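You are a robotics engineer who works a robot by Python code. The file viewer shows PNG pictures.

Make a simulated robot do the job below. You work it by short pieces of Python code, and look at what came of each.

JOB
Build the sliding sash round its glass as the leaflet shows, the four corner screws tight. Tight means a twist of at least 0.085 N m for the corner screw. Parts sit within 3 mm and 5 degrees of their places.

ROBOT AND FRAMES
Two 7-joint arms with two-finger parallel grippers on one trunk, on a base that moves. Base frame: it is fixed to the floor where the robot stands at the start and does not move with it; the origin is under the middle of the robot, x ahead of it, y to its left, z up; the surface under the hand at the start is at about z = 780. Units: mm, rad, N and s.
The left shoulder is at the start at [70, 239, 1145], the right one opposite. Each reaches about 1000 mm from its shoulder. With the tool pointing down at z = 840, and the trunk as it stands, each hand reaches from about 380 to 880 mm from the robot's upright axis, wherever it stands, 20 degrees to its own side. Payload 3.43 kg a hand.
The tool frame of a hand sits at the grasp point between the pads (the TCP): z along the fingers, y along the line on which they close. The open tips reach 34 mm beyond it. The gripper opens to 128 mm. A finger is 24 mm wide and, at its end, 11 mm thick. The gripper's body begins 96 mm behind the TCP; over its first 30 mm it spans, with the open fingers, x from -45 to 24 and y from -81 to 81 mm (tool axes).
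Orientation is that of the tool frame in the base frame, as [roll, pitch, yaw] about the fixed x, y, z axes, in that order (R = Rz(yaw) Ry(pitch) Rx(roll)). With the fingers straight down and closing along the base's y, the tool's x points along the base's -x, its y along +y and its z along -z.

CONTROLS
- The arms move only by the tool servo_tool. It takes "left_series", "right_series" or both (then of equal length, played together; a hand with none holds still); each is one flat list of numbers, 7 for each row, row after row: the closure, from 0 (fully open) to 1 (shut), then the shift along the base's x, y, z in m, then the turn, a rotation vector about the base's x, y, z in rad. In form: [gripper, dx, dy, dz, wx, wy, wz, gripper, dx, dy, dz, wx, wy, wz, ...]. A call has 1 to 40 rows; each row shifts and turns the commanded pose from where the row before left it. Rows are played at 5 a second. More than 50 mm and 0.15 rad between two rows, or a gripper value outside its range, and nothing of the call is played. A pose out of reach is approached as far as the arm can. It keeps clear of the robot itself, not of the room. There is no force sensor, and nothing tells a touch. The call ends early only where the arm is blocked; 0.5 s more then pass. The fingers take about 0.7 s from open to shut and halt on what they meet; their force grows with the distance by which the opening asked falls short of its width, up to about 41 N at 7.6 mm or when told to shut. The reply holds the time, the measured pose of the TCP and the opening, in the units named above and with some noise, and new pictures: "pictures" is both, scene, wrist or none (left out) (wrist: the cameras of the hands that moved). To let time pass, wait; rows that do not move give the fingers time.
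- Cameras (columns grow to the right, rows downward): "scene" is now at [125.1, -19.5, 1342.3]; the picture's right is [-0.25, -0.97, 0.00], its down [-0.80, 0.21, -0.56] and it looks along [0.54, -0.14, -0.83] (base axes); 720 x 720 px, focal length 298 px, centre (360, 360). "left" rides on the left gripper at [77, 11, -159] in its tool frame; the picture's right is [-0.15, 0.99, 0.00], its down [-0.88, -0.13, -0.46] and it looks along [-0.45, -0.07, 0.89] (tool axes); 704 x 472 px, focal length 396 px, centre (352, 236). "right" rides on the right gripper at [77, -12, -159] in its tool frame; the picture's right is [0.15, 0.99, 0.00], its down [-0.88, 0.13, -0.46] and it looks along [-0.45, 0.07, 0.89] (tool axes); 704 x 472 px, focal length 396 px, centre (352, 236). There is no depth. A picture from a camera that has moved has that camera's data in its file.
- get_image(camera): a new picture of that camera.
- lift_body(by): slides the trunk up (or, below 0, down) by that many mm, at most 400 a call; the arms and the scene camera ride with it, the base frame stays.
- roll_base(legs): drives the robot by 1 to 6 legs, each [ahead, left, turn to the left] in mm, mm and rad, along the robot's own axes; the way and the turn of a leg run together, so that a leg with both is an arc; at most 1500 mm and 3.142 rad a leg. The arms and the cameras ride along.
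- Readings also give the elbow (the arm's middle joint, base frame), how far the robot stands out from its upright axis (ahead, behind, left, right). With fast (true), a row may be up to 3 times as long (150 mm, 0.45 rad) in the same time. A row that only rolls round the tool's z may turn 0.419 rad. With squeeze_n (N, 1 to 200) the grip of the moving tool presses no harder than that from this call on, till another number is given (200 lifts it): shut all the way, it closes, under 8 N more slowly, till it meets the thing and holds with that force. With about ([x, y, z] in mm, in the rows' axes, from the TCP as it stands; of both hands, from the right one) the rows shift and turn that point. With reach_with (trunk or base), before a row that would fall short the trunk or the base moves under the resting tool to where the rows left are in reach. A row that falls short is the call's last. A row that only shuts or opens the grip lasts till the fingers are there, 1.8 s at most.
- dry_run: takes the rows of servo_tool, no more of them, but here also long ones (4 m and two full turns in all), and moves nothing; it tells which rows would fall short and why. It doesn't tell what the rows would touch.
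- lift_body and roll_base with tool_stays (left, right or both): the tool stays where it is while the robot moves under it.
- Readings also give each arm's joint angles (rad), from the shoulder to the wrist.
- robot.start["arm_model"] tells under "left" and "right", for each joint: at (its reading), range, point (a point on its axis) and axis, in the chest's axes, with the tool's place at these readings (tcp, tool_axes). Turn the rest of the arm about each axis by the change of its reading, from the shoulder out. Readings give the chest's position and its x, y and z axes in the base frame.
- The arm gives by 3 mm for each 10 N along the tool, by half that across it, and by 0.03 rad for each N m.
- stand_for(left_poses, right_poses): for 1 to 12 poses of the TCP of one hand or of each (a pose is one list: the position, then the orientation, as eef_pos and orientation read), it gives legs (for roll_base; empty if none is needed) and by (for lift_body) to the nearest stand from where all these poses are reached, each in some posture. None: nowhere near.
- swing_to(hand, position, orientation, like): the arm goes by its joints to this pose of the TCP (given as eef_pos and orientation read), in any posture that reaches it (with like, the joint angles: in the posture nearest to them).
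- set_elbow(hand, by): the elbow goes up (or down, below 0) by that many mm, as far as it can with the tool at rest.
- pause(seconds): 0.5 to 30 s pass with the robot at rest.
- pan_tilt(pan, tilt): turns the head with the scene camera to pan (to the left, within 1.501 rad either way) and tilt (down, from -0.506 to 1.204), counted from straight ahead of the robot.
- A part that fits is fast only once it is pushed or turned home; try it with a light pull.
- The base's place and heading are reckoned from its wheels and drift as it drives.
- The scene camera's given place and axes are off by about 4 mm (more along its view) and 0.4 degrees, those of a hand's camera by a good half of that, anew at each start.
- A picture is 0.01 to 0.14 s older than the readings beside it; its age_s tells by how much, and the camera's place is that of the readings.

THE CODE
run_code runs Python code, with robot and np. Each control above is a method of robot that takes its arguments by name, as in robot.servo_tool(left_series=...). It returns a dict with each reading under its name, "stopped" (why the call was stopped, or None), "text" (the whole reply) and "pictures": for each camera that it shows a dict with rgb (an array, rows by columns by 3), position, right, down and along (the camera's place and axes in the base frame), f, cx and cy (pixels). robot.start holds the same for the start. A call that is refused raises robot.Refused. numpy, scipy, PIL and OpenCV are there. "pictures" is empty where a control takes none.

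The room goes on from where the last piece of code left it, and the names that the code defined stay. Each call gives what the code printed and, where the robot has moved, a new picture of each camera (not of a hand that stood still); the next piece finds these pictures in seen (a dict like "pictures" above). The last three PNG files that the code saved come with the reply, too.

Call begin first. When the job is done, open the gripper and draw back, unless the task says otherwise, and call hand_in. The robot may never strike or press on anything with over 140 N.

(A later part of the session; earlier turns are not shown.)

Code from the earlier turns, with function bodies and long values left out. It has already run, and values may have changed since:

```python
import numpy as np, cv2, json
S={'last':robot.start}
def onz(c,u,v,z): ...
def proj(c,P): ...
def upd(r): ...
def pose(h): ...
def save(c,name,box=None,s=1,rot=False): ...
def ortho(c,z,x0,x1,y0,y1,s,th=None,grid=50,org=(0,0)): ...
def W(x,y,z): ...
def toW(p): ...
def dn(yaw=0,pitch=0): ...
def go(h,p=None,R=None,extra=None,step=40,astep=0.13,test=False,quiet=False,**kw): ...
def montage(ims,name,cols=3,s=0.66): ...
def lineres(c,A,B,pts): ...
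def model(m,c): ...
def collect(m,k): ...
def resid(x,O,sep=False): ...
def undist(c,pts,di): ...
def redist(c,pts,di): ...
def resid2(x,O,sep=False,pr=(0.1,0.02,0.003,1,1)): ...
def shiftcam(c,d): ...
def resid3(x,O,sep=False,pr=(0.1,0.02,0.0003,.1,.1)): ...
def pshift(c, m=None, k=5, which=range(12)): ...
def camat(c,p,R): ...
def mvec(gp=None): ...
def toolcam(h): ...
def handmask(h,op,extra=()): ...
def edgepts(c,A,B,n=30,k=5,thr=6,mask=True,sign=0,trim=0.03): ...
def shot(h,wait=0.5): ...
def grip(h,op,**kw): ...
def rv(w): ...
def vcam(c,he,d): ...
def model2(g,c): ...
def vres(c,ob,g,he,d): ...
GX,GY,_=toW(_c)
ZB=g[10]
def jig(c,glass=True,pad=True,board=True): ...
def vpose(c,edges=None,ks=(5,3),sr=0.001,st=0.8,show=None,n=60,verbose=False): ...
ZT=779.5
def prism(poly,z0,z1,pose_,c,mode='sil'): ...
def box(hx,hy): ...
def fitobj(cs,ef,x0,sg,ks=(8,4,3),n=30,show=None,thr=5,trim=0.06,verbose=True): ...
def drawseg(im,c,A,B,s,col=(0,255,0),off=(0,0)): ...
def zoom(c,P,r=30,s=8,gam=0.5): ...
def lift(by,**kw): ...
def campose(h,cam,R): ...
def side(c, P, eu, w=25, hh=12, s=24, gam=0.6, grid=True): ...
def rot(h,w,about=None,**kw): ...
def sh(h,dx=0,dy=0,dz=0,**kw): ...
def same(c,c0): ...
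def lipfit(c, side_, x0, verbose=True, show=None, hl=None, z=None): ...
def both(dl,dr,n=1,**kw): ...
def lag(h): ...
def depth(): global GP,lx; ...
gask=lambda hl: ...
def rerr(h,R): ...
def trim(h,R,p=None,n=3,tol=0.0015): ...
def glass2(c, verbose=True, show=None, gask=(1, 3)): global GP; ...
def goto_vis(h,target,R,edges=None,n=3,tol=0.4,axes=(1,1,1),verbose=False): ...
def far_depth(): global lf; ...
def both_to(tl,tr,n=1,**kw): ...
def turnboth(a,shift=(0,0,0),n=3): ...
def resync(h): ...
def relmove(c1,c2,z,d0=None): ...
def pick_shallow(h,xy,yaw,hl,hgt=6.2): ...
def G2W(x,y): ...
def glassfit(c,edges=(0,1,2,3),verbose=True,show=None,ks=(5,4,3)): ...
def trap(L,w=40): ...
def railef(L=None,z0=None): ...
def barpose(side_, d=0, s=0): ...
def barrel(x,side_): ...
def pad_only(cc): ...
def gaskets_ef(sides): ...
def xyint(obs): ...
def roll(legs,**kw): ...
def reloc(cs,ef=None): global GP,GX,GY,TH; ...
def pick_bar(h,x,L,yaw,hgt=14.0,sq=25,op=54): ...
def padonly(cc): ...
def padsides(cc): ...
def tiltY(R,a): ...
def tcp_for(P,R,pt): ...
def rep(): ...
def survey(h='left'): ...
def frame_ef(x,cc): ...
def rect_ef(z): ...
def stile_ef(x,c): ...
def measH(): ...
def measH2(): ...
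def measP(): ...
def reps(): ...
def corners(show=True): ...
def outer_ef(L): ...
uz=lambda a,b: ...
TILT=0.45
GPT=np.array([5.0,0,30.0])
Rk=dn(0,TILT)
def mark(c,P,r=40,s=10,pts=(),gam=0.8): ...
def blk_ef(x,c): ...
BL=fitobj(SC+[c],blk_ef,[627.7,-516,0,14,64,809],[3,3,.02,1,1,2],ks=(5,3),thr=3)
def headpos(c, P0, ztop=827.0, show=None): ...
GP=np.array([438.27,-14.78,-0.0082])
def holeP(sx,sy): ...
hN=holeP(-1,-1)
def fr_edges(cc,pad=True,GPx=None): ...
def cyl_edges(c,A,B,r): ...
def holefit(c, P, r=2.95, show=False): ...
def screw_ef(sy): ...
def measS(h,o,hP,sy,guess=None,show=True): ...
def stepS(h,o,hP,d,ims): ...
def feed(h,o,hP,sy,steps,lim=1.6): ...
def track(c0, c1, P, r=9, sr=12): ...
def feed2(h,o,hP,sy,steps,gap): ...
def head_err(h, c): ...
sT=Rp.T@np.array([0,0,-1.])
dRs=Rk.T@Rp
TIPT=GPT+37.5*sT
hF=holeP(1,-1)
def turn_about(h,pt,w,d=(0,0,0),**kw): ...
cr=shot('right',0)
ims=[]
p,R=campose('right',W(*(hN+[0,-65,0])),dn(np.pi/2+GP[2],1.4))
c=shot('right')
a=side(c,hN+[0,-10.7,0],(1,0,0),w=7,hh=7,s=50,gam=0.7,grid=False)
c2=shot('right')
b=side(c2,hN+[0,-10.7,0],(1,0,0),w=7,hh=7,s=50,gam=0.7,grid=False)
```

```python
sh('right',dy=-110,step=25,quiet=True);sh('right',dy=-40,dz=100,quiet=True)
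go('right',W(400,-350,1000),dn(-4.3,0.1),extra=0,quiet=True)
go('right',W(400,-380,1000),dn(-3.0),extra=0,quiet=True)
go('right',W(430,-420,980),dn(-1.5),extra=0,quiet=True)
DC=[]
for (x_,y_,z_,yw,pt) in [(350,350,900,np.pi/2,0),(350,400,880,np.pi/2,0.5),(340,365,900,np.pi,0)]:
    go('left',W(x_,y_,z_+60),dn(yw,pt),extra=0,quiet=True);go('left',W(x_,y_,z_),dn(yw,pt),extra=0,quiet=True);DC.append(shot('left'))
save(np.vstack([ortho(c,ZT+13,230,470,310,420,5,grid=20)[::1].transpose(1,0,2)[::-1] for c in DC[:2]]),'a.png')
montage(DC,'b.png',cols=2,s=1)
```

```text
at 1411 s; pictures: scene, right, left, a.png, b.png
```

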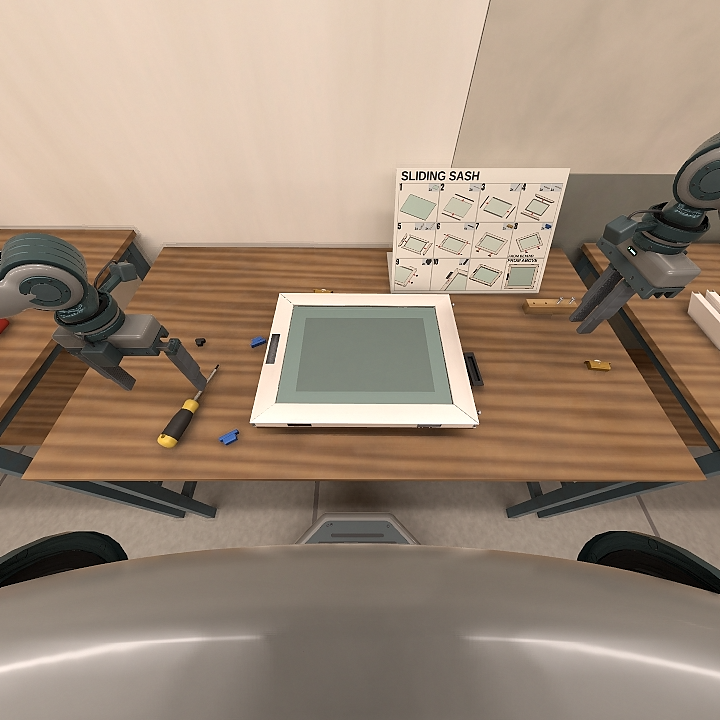

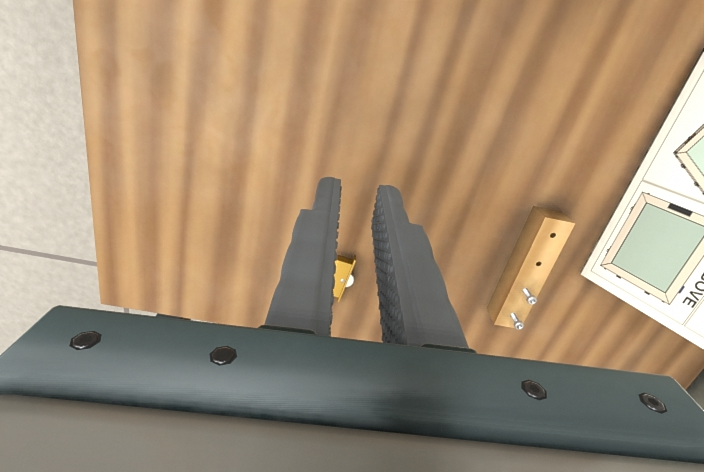

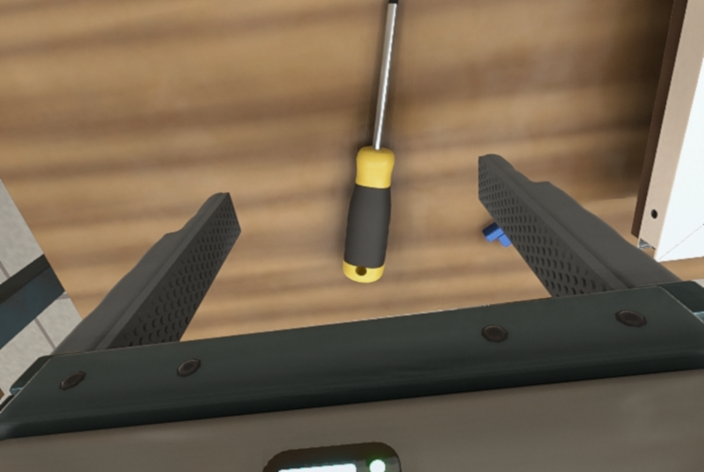

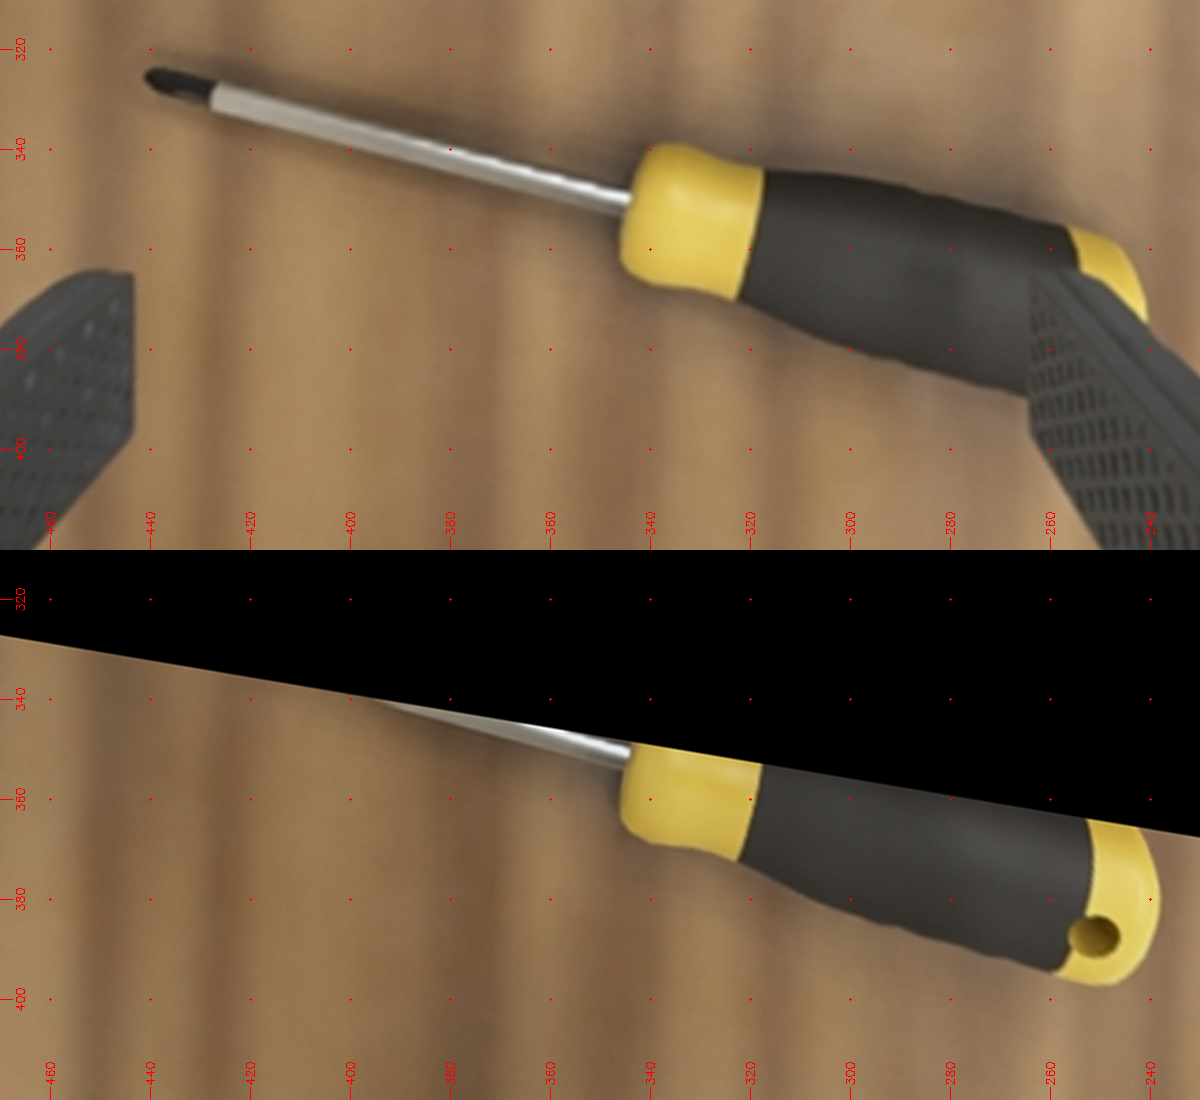

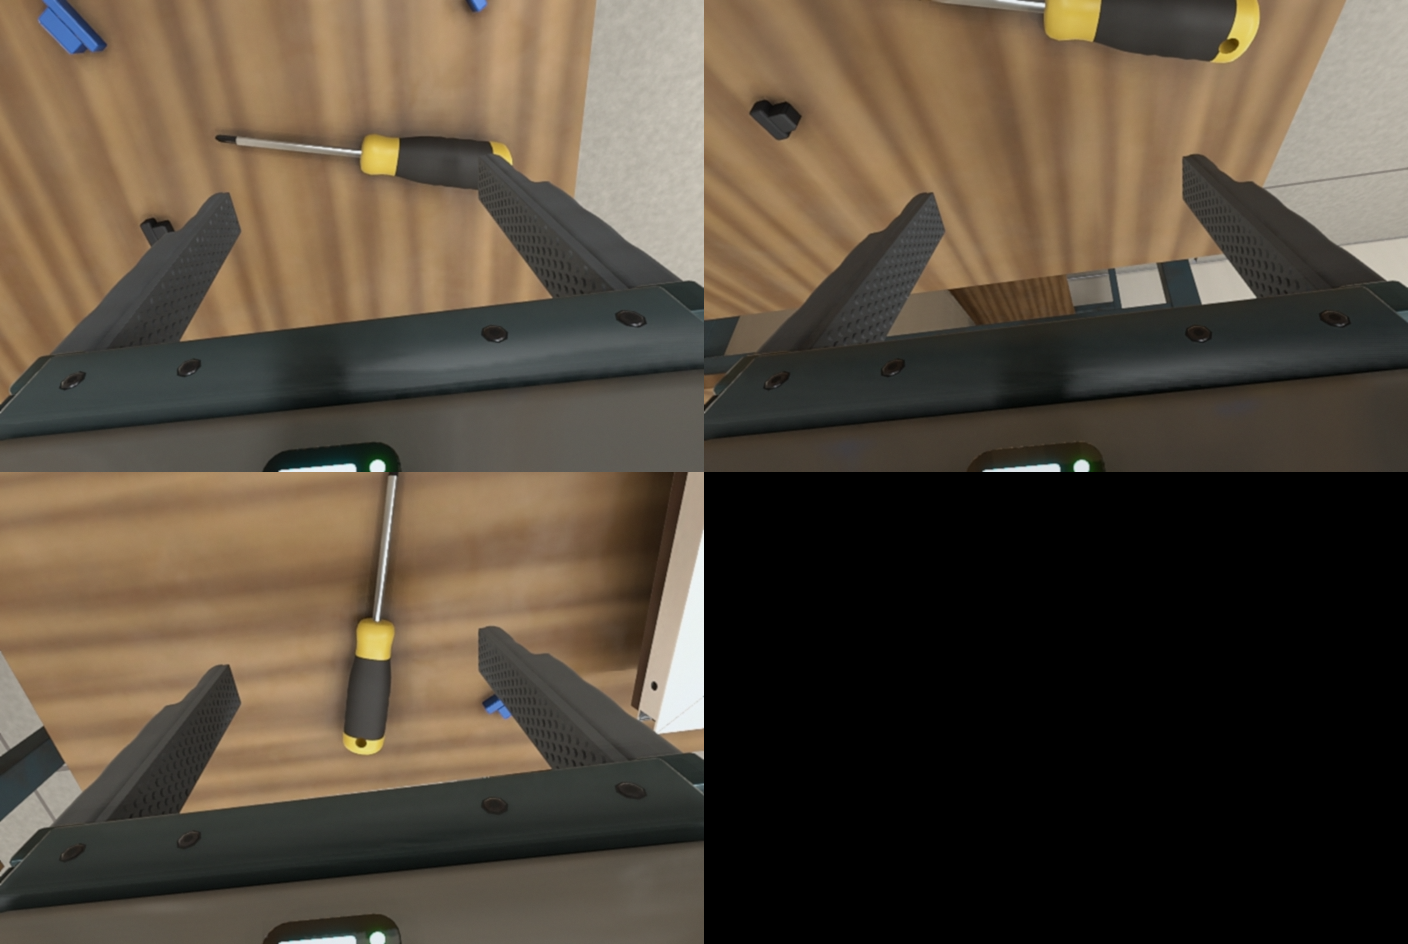

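```python
DRV0=dict(tip=np.array([441,325.5]),end=np.array([238,380.]))
go('left',W(350,340,1000),dn(np.pi/2),extra=0,quiet=True)
go('left',W(380,150,1020),dn(0.7),extra=0,quiet=True)
go('right',W(340,-330,1030),dn(-1.0),extra=0,quiet=True)
r=S['last'];print({k:v for k,v in r.items() if k not in('pictures','text')})
r=robot.pan_tilt(pan=-1.4,tilt=0.8);save(r['pictures']['scene']['rgb'],'a.png')
print(r['text'][:600])
```

```text
{'stopped': None, 't': 1418.3, 'left_eef_pos': [406.2, 55.8, 1021.2], 'left_orientation': [3.136, -0.002, -2.68], 'left_opening': 128.0, 'left_joint angles': [1.707, 0.691, -1.496, 2.248, -1.384, 1.632, -0.876], 'left_elbow': [451.0, 388.5, 1234.3], 'right_eef_pos': [250.0, -401.4, 1029.3], 'right_orientation': [-3.141, 0.001, 1.897], 'right_opening': 18.2, 'right_joint angles': [1.377, 1.154, -1.035, 2.372, -1.367, 1.874, -0.908], 'right_elbow': [45.6, -649.7, 1160.7], "right joints allow a turn about the tool's z of": [3.84, -2.094], 'trunk travel left (down, up)': [-655.0, 285.0], 'robot x, y, heading': [-73.4, 17.4, -0.238], 'stands out': [517.0, 299.0, 557.0, 698.0], 'chest position': [-65.9, 16.0, 1180.9], 'chest axes': [[0.9714, -0.2373, -0.0036], [0.2373, 0.9714, 0.0006], [0.0034, -0.0014, 1.0]], 'head pan, tilt': [0.0, 0.97]}
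t: 1420.2
left_eef_pos: [406.0, 55.7, 1021.6]
left_orientation: [3.136, -0.002, -2.68]
left_opening: 128.0
left_joint angles: [1.707, 0.691, -1.496, 2.248, -1.384, 1.632, -0.876]
left_elbow: [451.0, 388.5, 1234.3]
right_eef_pos: [249.8, -401.6, 1030.3]
right_orientation: [-3.14, -0.002, 1.895]
right_opening: 18.2
right_joint angles: [1.375, 1.155, -1.035, 2.37, -1.365, 1.873, -0.909]
right_elbow: [42.8, -648.8, 1160.6]
trunk travel left (down, up): [-663.0, 277.0]
robot x, y, heading: [-73.4, 17.4, -0.238]
stands out: [517.0, 299.0, 557.0, 698.0]
chest position: [-66.1, 15.9, 1180.9]
chest axe
at 1420 s; pictures: scene, right, left, a.png
```

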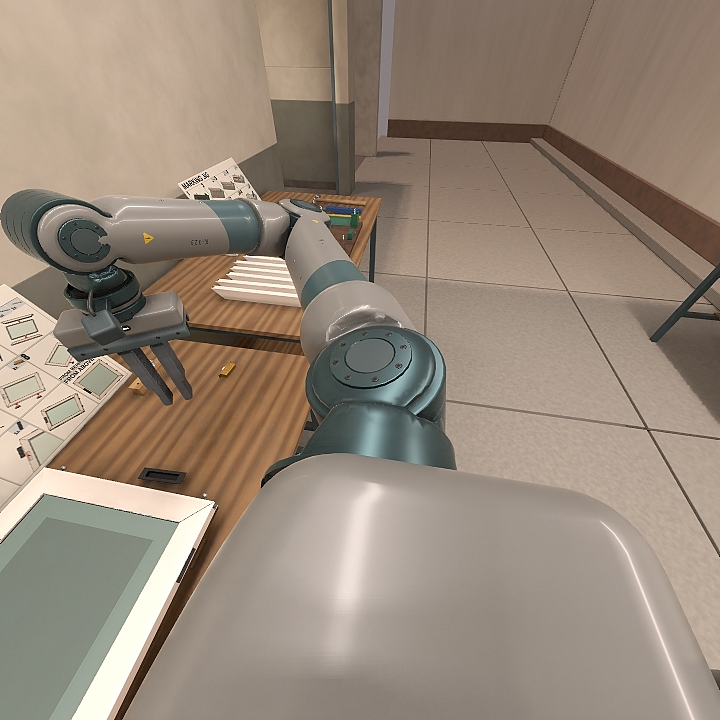

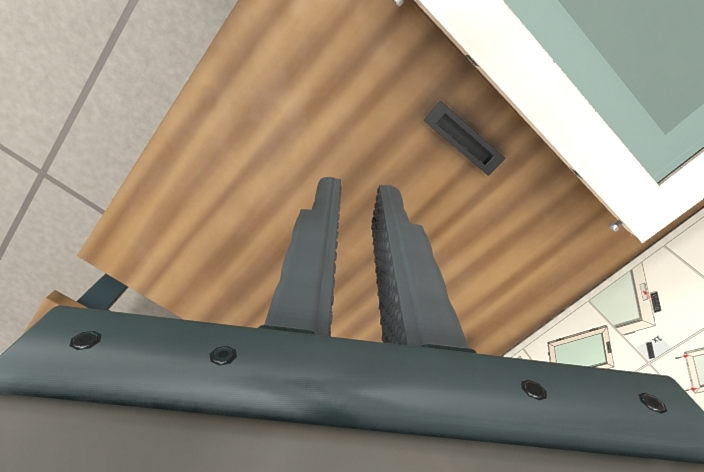

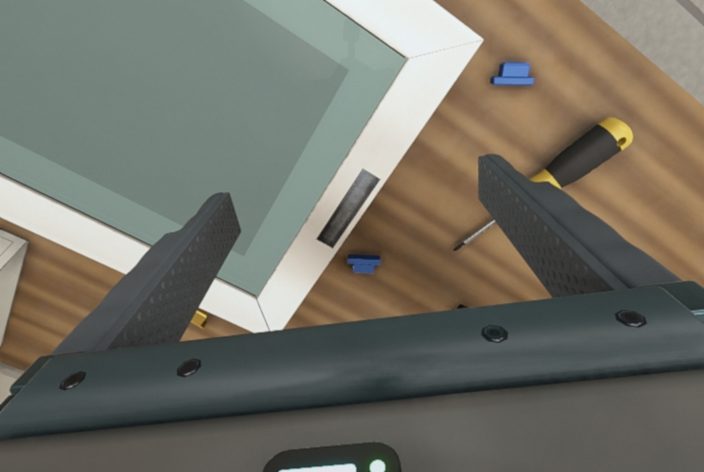

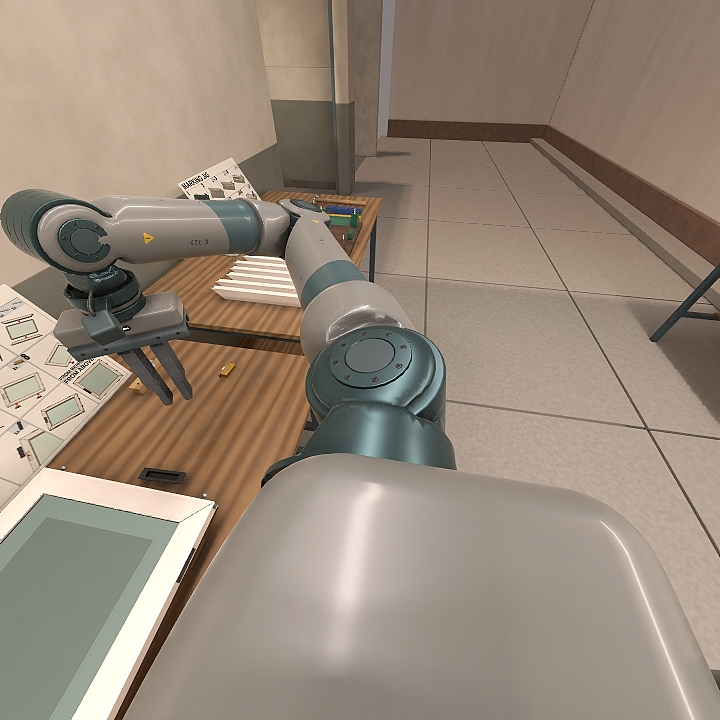

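```python
upd(robot.pan_tilt(pan=0,tilt=0.97))
roll([[0,0,-0.7],[90,0,0]])
print(toW(pose('left')[0]),toW(pose('right')[0]))
go('left',W(520,-420,980),dn(0,0.2),extra=0)
P3=np.array([629.3,-532.6,825.0])
go('left',tcp_for(P3+[-20,0,50],Rk,GPT),Rk,extra=0)
grip('left',22,squeeze_n=200)
c=shot('left');x=fitobj([c],blk_ef,BL,[8,8,.02,.01,.01,.01],ks=(12,5,3),thr=3);print(x-BL)
save(mark(c,W(*P3),r=70,s=6,pts=[(W(*P3)+W(0,0,2),(255,0,0))]),'a.png')
```

```text
base [  1.5 -59.    0. ] -0.938
[ 442.5519 -235.67   1022.    ] [  97.5804 -577.0899 1029.4   ]
left W [ 520.3 -420.3  980.1] err [ 0.3 -0.3  0.1] [0.    0.003 0.001] q [ 1.65  0.34 -1.6   1.68 -1.67  1.65 -1.1 ] t 1427.6
left W [ 601.3 -533.9  904.1] err [ 0.6 -1.3 -0.1] [0.004 0.003 0.   ] q [ 1.58  0.08 -1.75  1.17 -1.93  1.52 -1.31] t 1429.0
fit [ 630.6345 -515.0566    0.0015   14.8786   64.5126  807.8216] +- [0.081 0.101 0.002 0.01  0.01  0.01 ] res 0.83 [(0, 0, 30), (0, 1, 29), (0, 2, 30), (0, 3, 30), (0, 7, 30)]
[ 0.7789  1.9854 -0.0025  0.0003 -0.0059 -0.0037]
at 1430 s; pictures: scene, right, left, a.png
```

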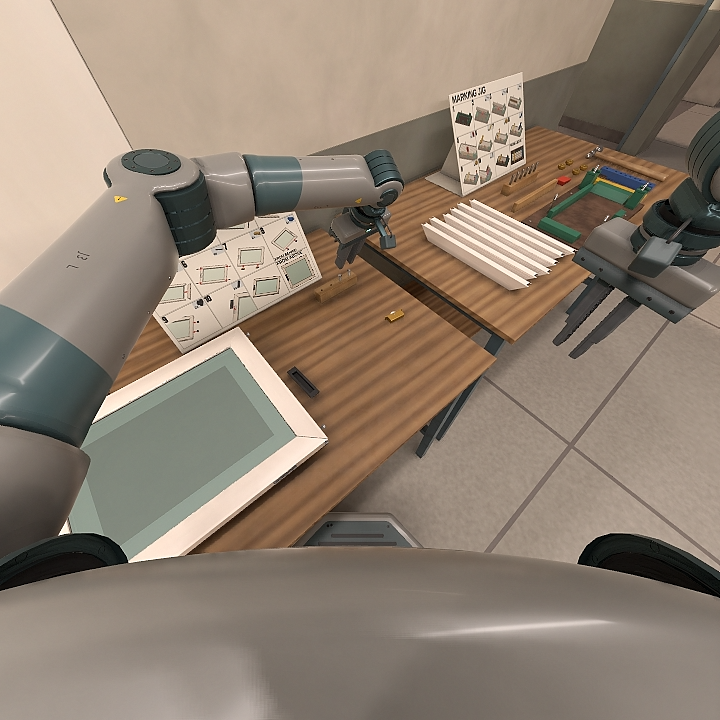

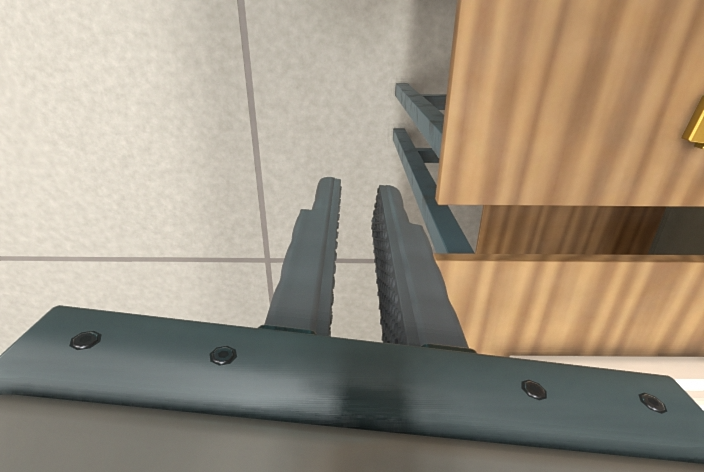

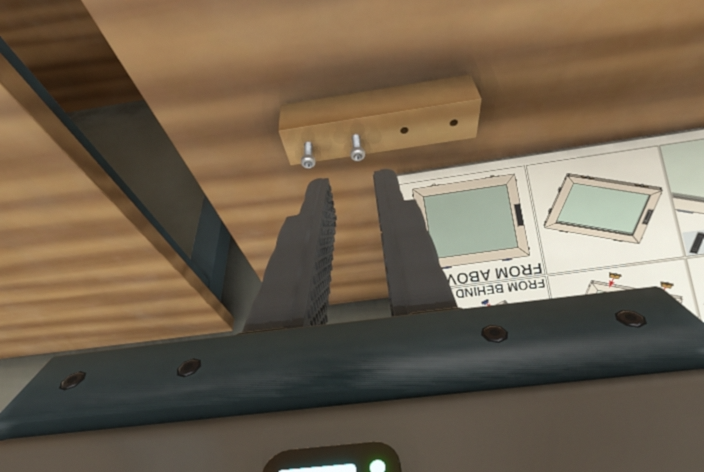

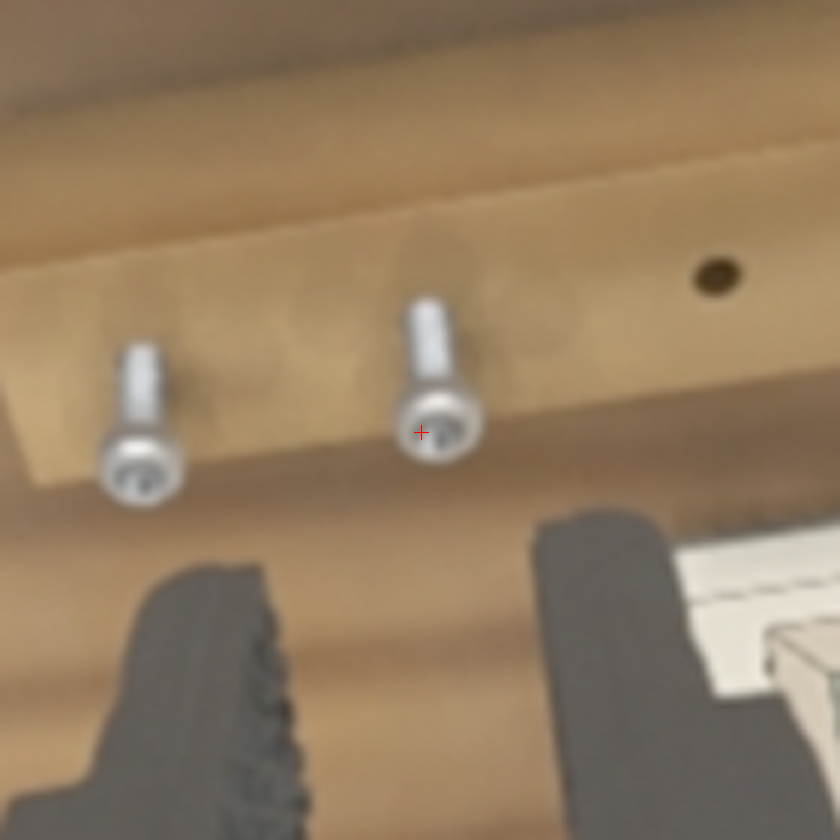

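```python
P=toW(onz(c,*(proj(c,W(*P3))+(np.array([439,430])/6-70)),827.0));print(P)
P3=np.r_[P[:2],825.0]
def to_head(h,P,pre=12):
    e=P-toW(pose(h)[0]+pose(h)[1]@GPT);sh(h,e[0],e[1],e[2]+pre,step=12,quiet=True)
    e=P-toW(pose(h)[0]+pose(h)[1]@GPT);sh(h,e[0]*0.6,e[1]*0.6,e[2],step=4,quiet=True)
    c=shot(h);Pg=c['tcp'][0]+c['tcp'][1]@GPT;print(toW(Pg),rerr(h,Rk),head_err(h,c))
    save(mark(c,Pg,r=40,s=10,pts=[(Pg+W(0,0,2),(255,0,0)),(Pg+W(0,0,-16.3),(0,255,0))]),'a.png');return c
c=to_head('left',P3)
```

```text
[ 629.2674 -530.7304  827.    ]
[ 628.6804 -529.9446  824.5376] [ 0.0023 -0.003  -0.0004] (array([ 1.999 , -1.3164,  0.    ]), np.float32(0.9410183))
at 1433 s; pictures: scene, left, a.png
```

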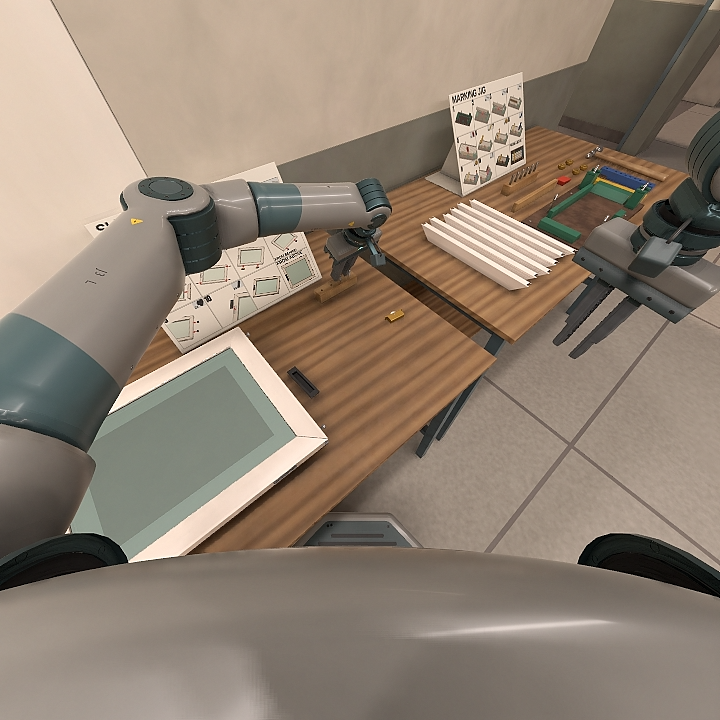

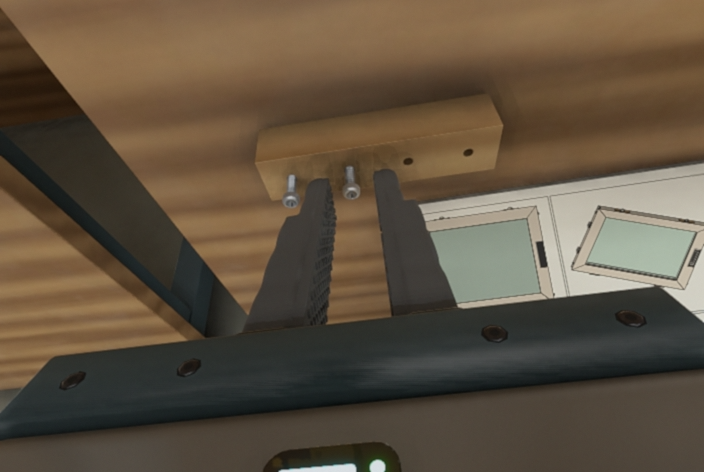

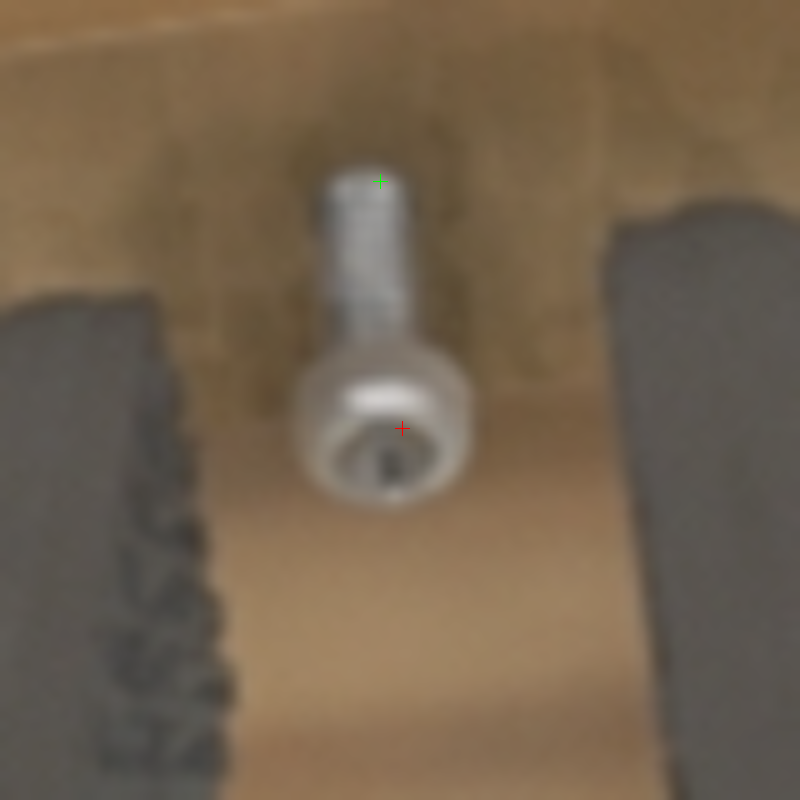

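```python
sh('left',dx=0.8,dy=-1.1,dz=1.3,quiet=True)
c=shot('left');Pg=c['tcp'][0]+c['tcp'][1]@GPT;e,q=head_err('left',c);print(toW(Pg),e,q)
if np.abs(e).max()>0.9:
    sh('left',dx=e[0]*0.5,dy=e[1]*0.8,dz=e[0]*0.5,quiet=True);c=shot('left');Pg=c['tcp'][0]+c['tcp'][1]@GPT;e,q=head_err('left',c);print(toW(Pg),e,q)
assert np.abs(e).max()<1.2
def take_screw(h):
    global sT,dRs,TIPT
    print(grip(h,0,squeeze_n=18))
    Rp=pose(h)[1];sT=Rp.T@np.array([0,0,-1.]);dRs=Rk.T@Rp;TIPT=GPT+38.7*sT
    sh(h,dz=12,step=4,quiet=True);sh(h,dz=30,step=7,quiet=True)
    c=shot(h);Pg=c['tcp'][0]+c['tcp'][1]@GPT;print(toW(Pg),c['open'])
    save(mark(c,Pg+W(0,0,-14),r=50,s=6,pts=[(Pg+W(0,0,-k),(0,255,0)) for k in (-2,10,20,30,40)]),'b.png')
    sh(h,dx=-60,dz=60,quiet=True)
take_screw('left')
go('left',W(440,-235,1020),dn(0.0),extra=0)
roll([[-90,0,0],[0,0,0.7]])
print(toW(pose('left')[0]),toW(pose('right')[0]),S['last']['left_opening'])
```

```text
[ 629.8629 -531.3873  825.9376] [-0.7281  0.0972  0.    ] 0.93050146
8.4
[ 629.5933 -530.7171  868.4295] 8.4
left W [ 437.7 -236.2 1020.5] err [-2.3 -1.2  0.5] [-0.003 -0.004 -0.001] q [ 1.71  0.68 -1.46  2.26 -1.36  1.66 -0.85] t 1442.3
base [-72.    0.8   0. ] -0.242
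[ 378.7403  146.2383 1020.9   ] [ 338.2179 -332.7835 1029.    ] 8.4
at 1445 s; pictures: scene, right, left, b.png
```

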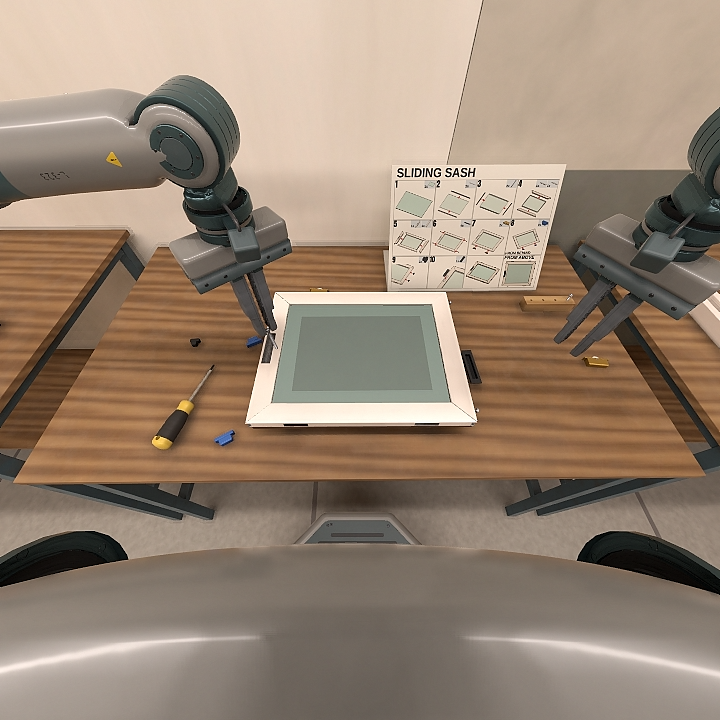

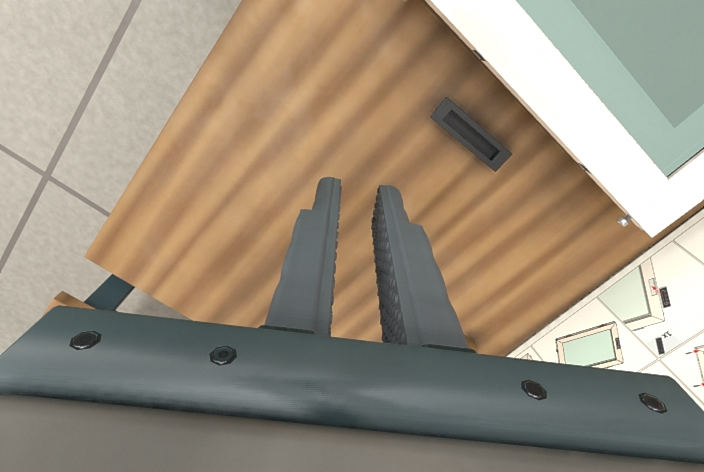

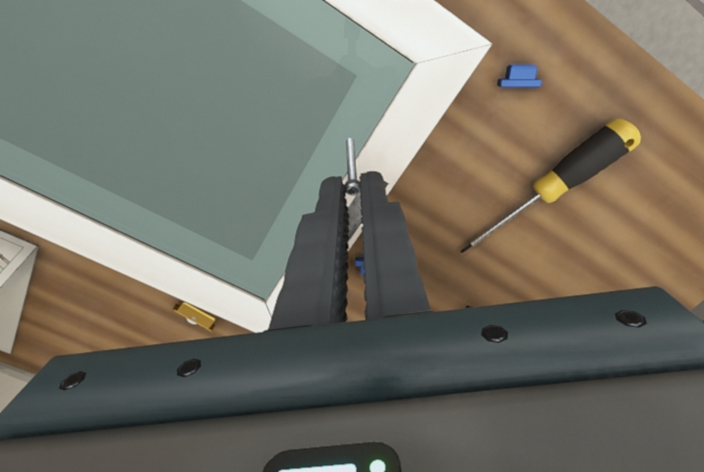

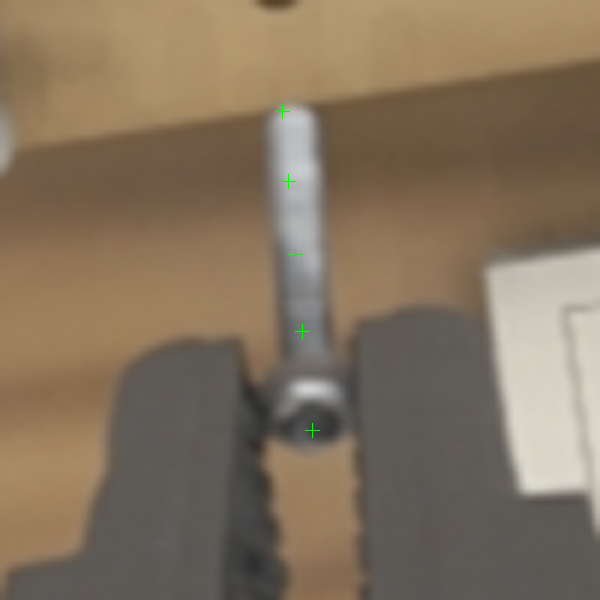

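```python
go('left',W(440,380,980),dn(np.pi/2),extra=0,quiet=True)
grip('right',128)
def reloc_r():
    cs=[]
    for (x_,y_,yw) in [(440,-60,-0.3),(440,30,-np.pi/2),(440,-40,-np.pi),]:
        go('right',W(x_,y_,1000),dn(yw),extra=0,quiet=True);cs.append(shot('right'))
    reloc(cs);return cs
cs=reloc_r()
def framefit(cs,upd_=True):
    global GP
    cv=[vpose(c,padonly) for c in cs]
    x=fitobj(cv,lambda x,cc:fr_edges(cc,pad=False,GPx=x),GP,[3,3,.02],ks=(6,4,3),verbose=False);print('frame',x,'rel jig',(x-[GX,GY,0]).round(4))
    if upd_: GP=x
    return cv
cv=framefit(cs)
Ri=dn(np.pi/2+GP[2],TILT-np.pi/2)@dRs
hLF=holeP(1,1);hLN=holeP(-1,1)
go('left',tcp_for(hLF+[-20,50,70],Ri,TIPT),Ri,extra=0)
go('left',tcp_for(hLF+[0,15,0],Ri,TIPT),Ri,extra=0,step=20)
go('right',W(440,60,980),dn(-np.pi/2),extra=0,quiet=True)
go('right',W(hLF[0]-100,hLF[1]-50,925),dn(-np.pi/2,-0.15),extra=0)
e,ch,co_=measS('left','right',hLF,1);print(holefit(ch,hLF))
```

```text
fit [438.6408 -11.8428   0.0095] +- [0.056 0.066 0.001] res 0.38 [(0, 0, 38), (0, 1, 27), (0, 2, 35), (0, 3, 9), (1, 1, 40), (1, 2, 17), (1, 3, 29), (2, 0, 22), (2, 1, 12), (2, 2, 25), (2, 3, 32)]
jig 438.50848747515397 -16.009383440325546 -0.2315410134243146
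frame [438.3097 -14.7666  -0.0053] rel jig [-0.1988  1.2428 -0.0053]
left W [561.4 314.  926.5] err [ 0.4  1.8 -0.6] [ 0.001 -0.001  0.001] q [ 1.1   1.03 -1.22  1.33 -0.65  1.28 -1.56] t 1461.2
left W [581.5 278.9 855.7] err [ 0.5  1.6 -1.4] [-0.002  0.     0.   ] q [ 1.02  0.91 -1.22  1.22 -0.69  1.23 -1.64] t 1462.7
right W [480.  142.7 925.9] err [-0.5 -1.7  0.9] [-0.006  0.005  0.004] q [ 1.48  0.03 -1.5   1.56 -1.66  1.5  -0.06] t 1466.8
tip-hole [-0.42 15.26 -0.58] ang [-0.02  -0.006] tcp-based [ 0.21 18.93  0.61] lag [ 0.3  1.6 -1.6]
(array([-0.3607,  0.1518]), np.float64(2.7745906967726532))
at 1467 s; pictures: scene, right, left, a.png
```

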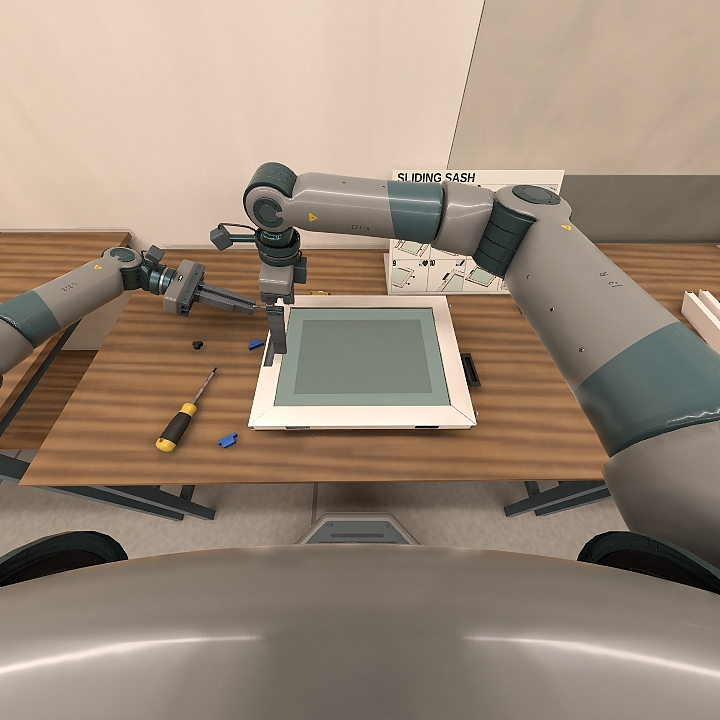

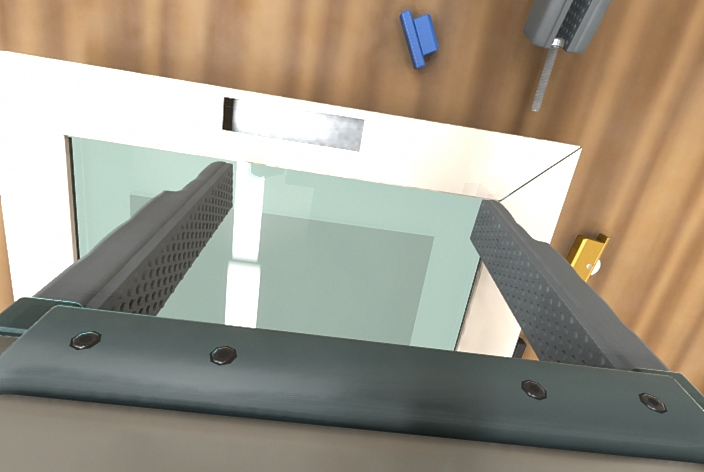

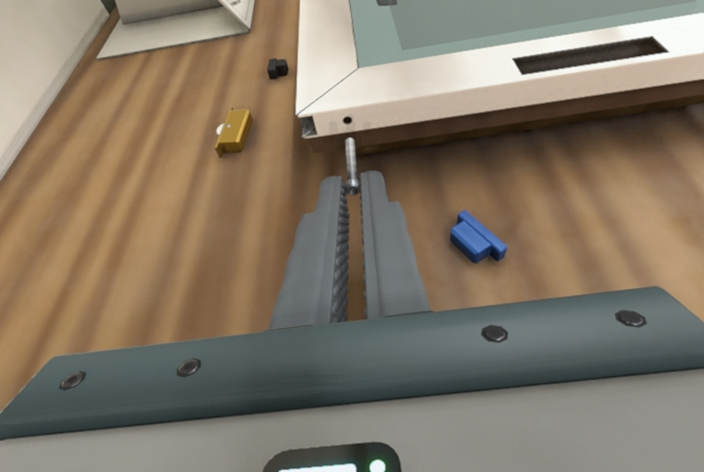

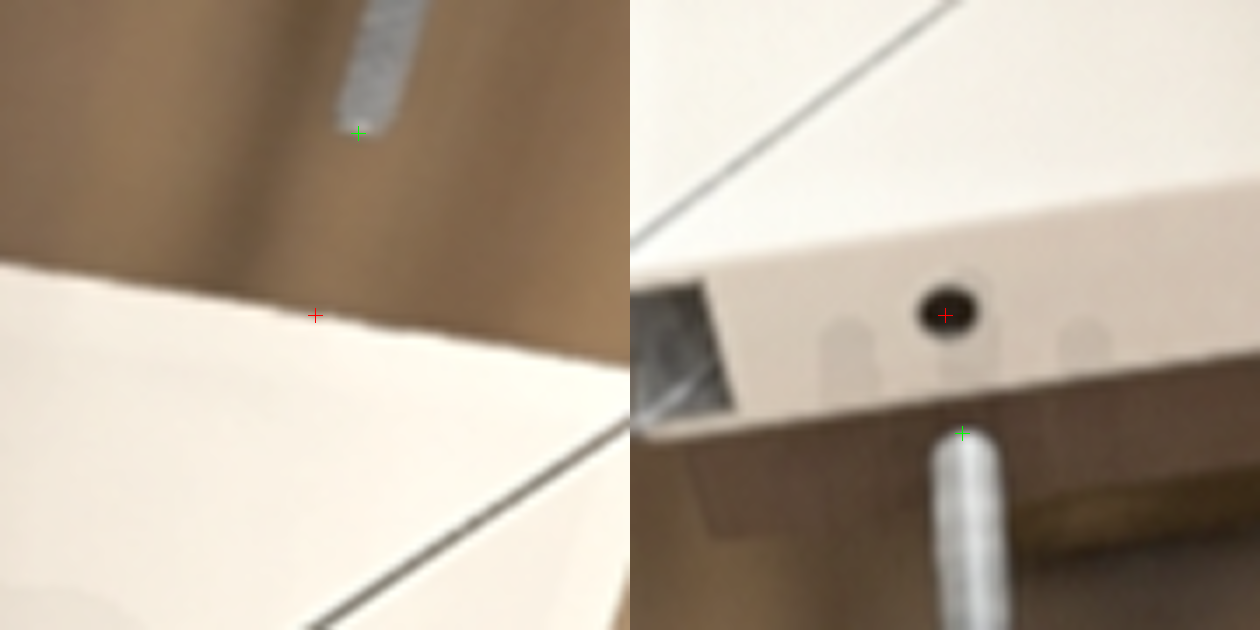

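```python
turn_about('left',TIPT,(0,0,0.017),(0.0,-12,0.8),step=6,quiet=True)
e,ch,co_=measS('left','right',hLF,1)
```

```text
tip-hole [ 0.38  3.17 -0.06] ang [ 0.001 -0.019] tcp-based [0.72 6.57 1.97] lag [ 1.9  0.2 -1. ]
at 1469 s; pictures: scene, left, a.png
```

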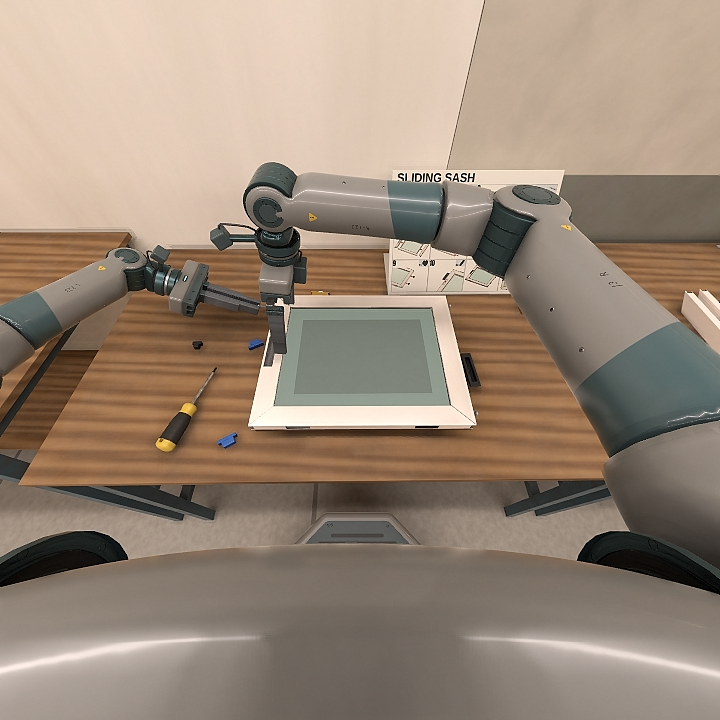

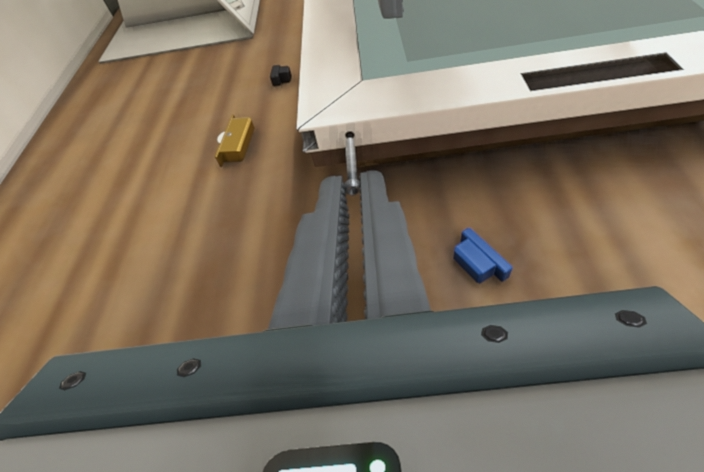

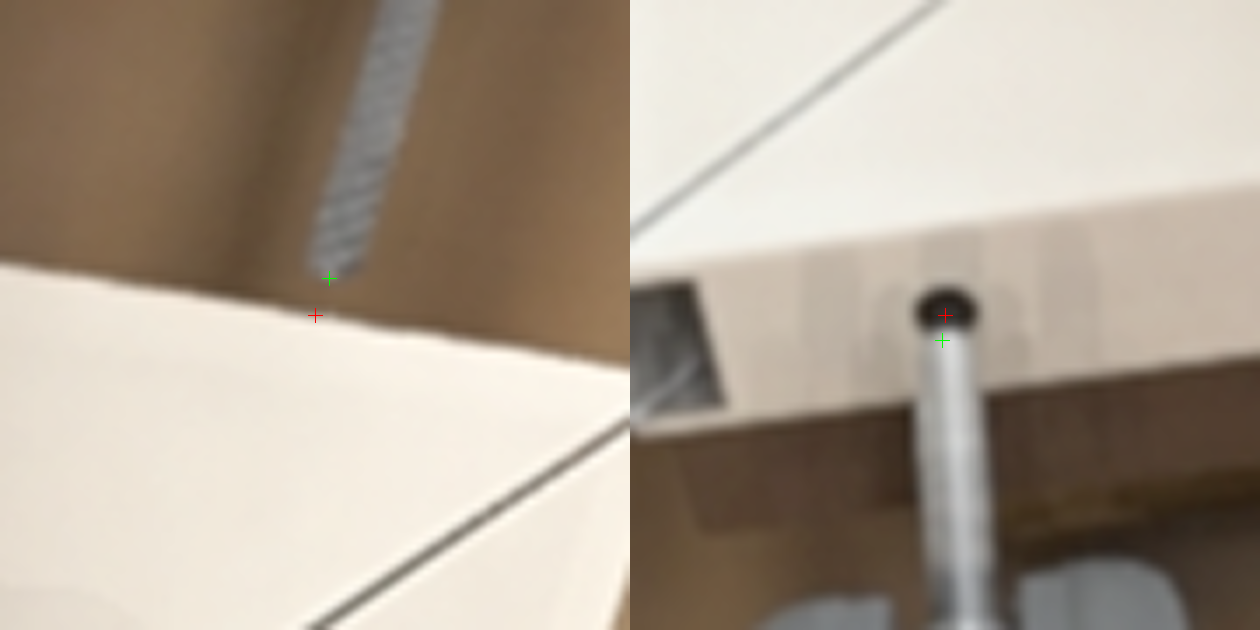

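```python
ims=[]
stepS('left','right',hLF,(-0.4,-2.2,0.1),ims)
stepS('left','right',hLF,(0,-2.0,0),ims)
stepS('left','right',hLF,(0,-2.0,0),ims)
save(np.hstack(ims),'a.png')
```

```text
tip(tcp) [-0.33  4.7   2.74] lag [ 0.5  0.9 -0.6] rot [-0.     0.003  0.   ] open 8.4 other d [-0.3   1.6   0.04]
tip(tcp) [-0.24  2.16  2.13] lag [ 1.1  0.  -0.7] rot [-0.002  0.003  0.   ] open 8.4 other d [-0.39  1.59  0.43]
tip(tcp) [-0.24  0.37  2.02] lag [ 1.6  1.  -0.7] rot [-0.002  0.003  0.   ] open 8.4 other d [-0.36  1.6   0.31]
at 1472 s; pictures: scene, left, a.png
```

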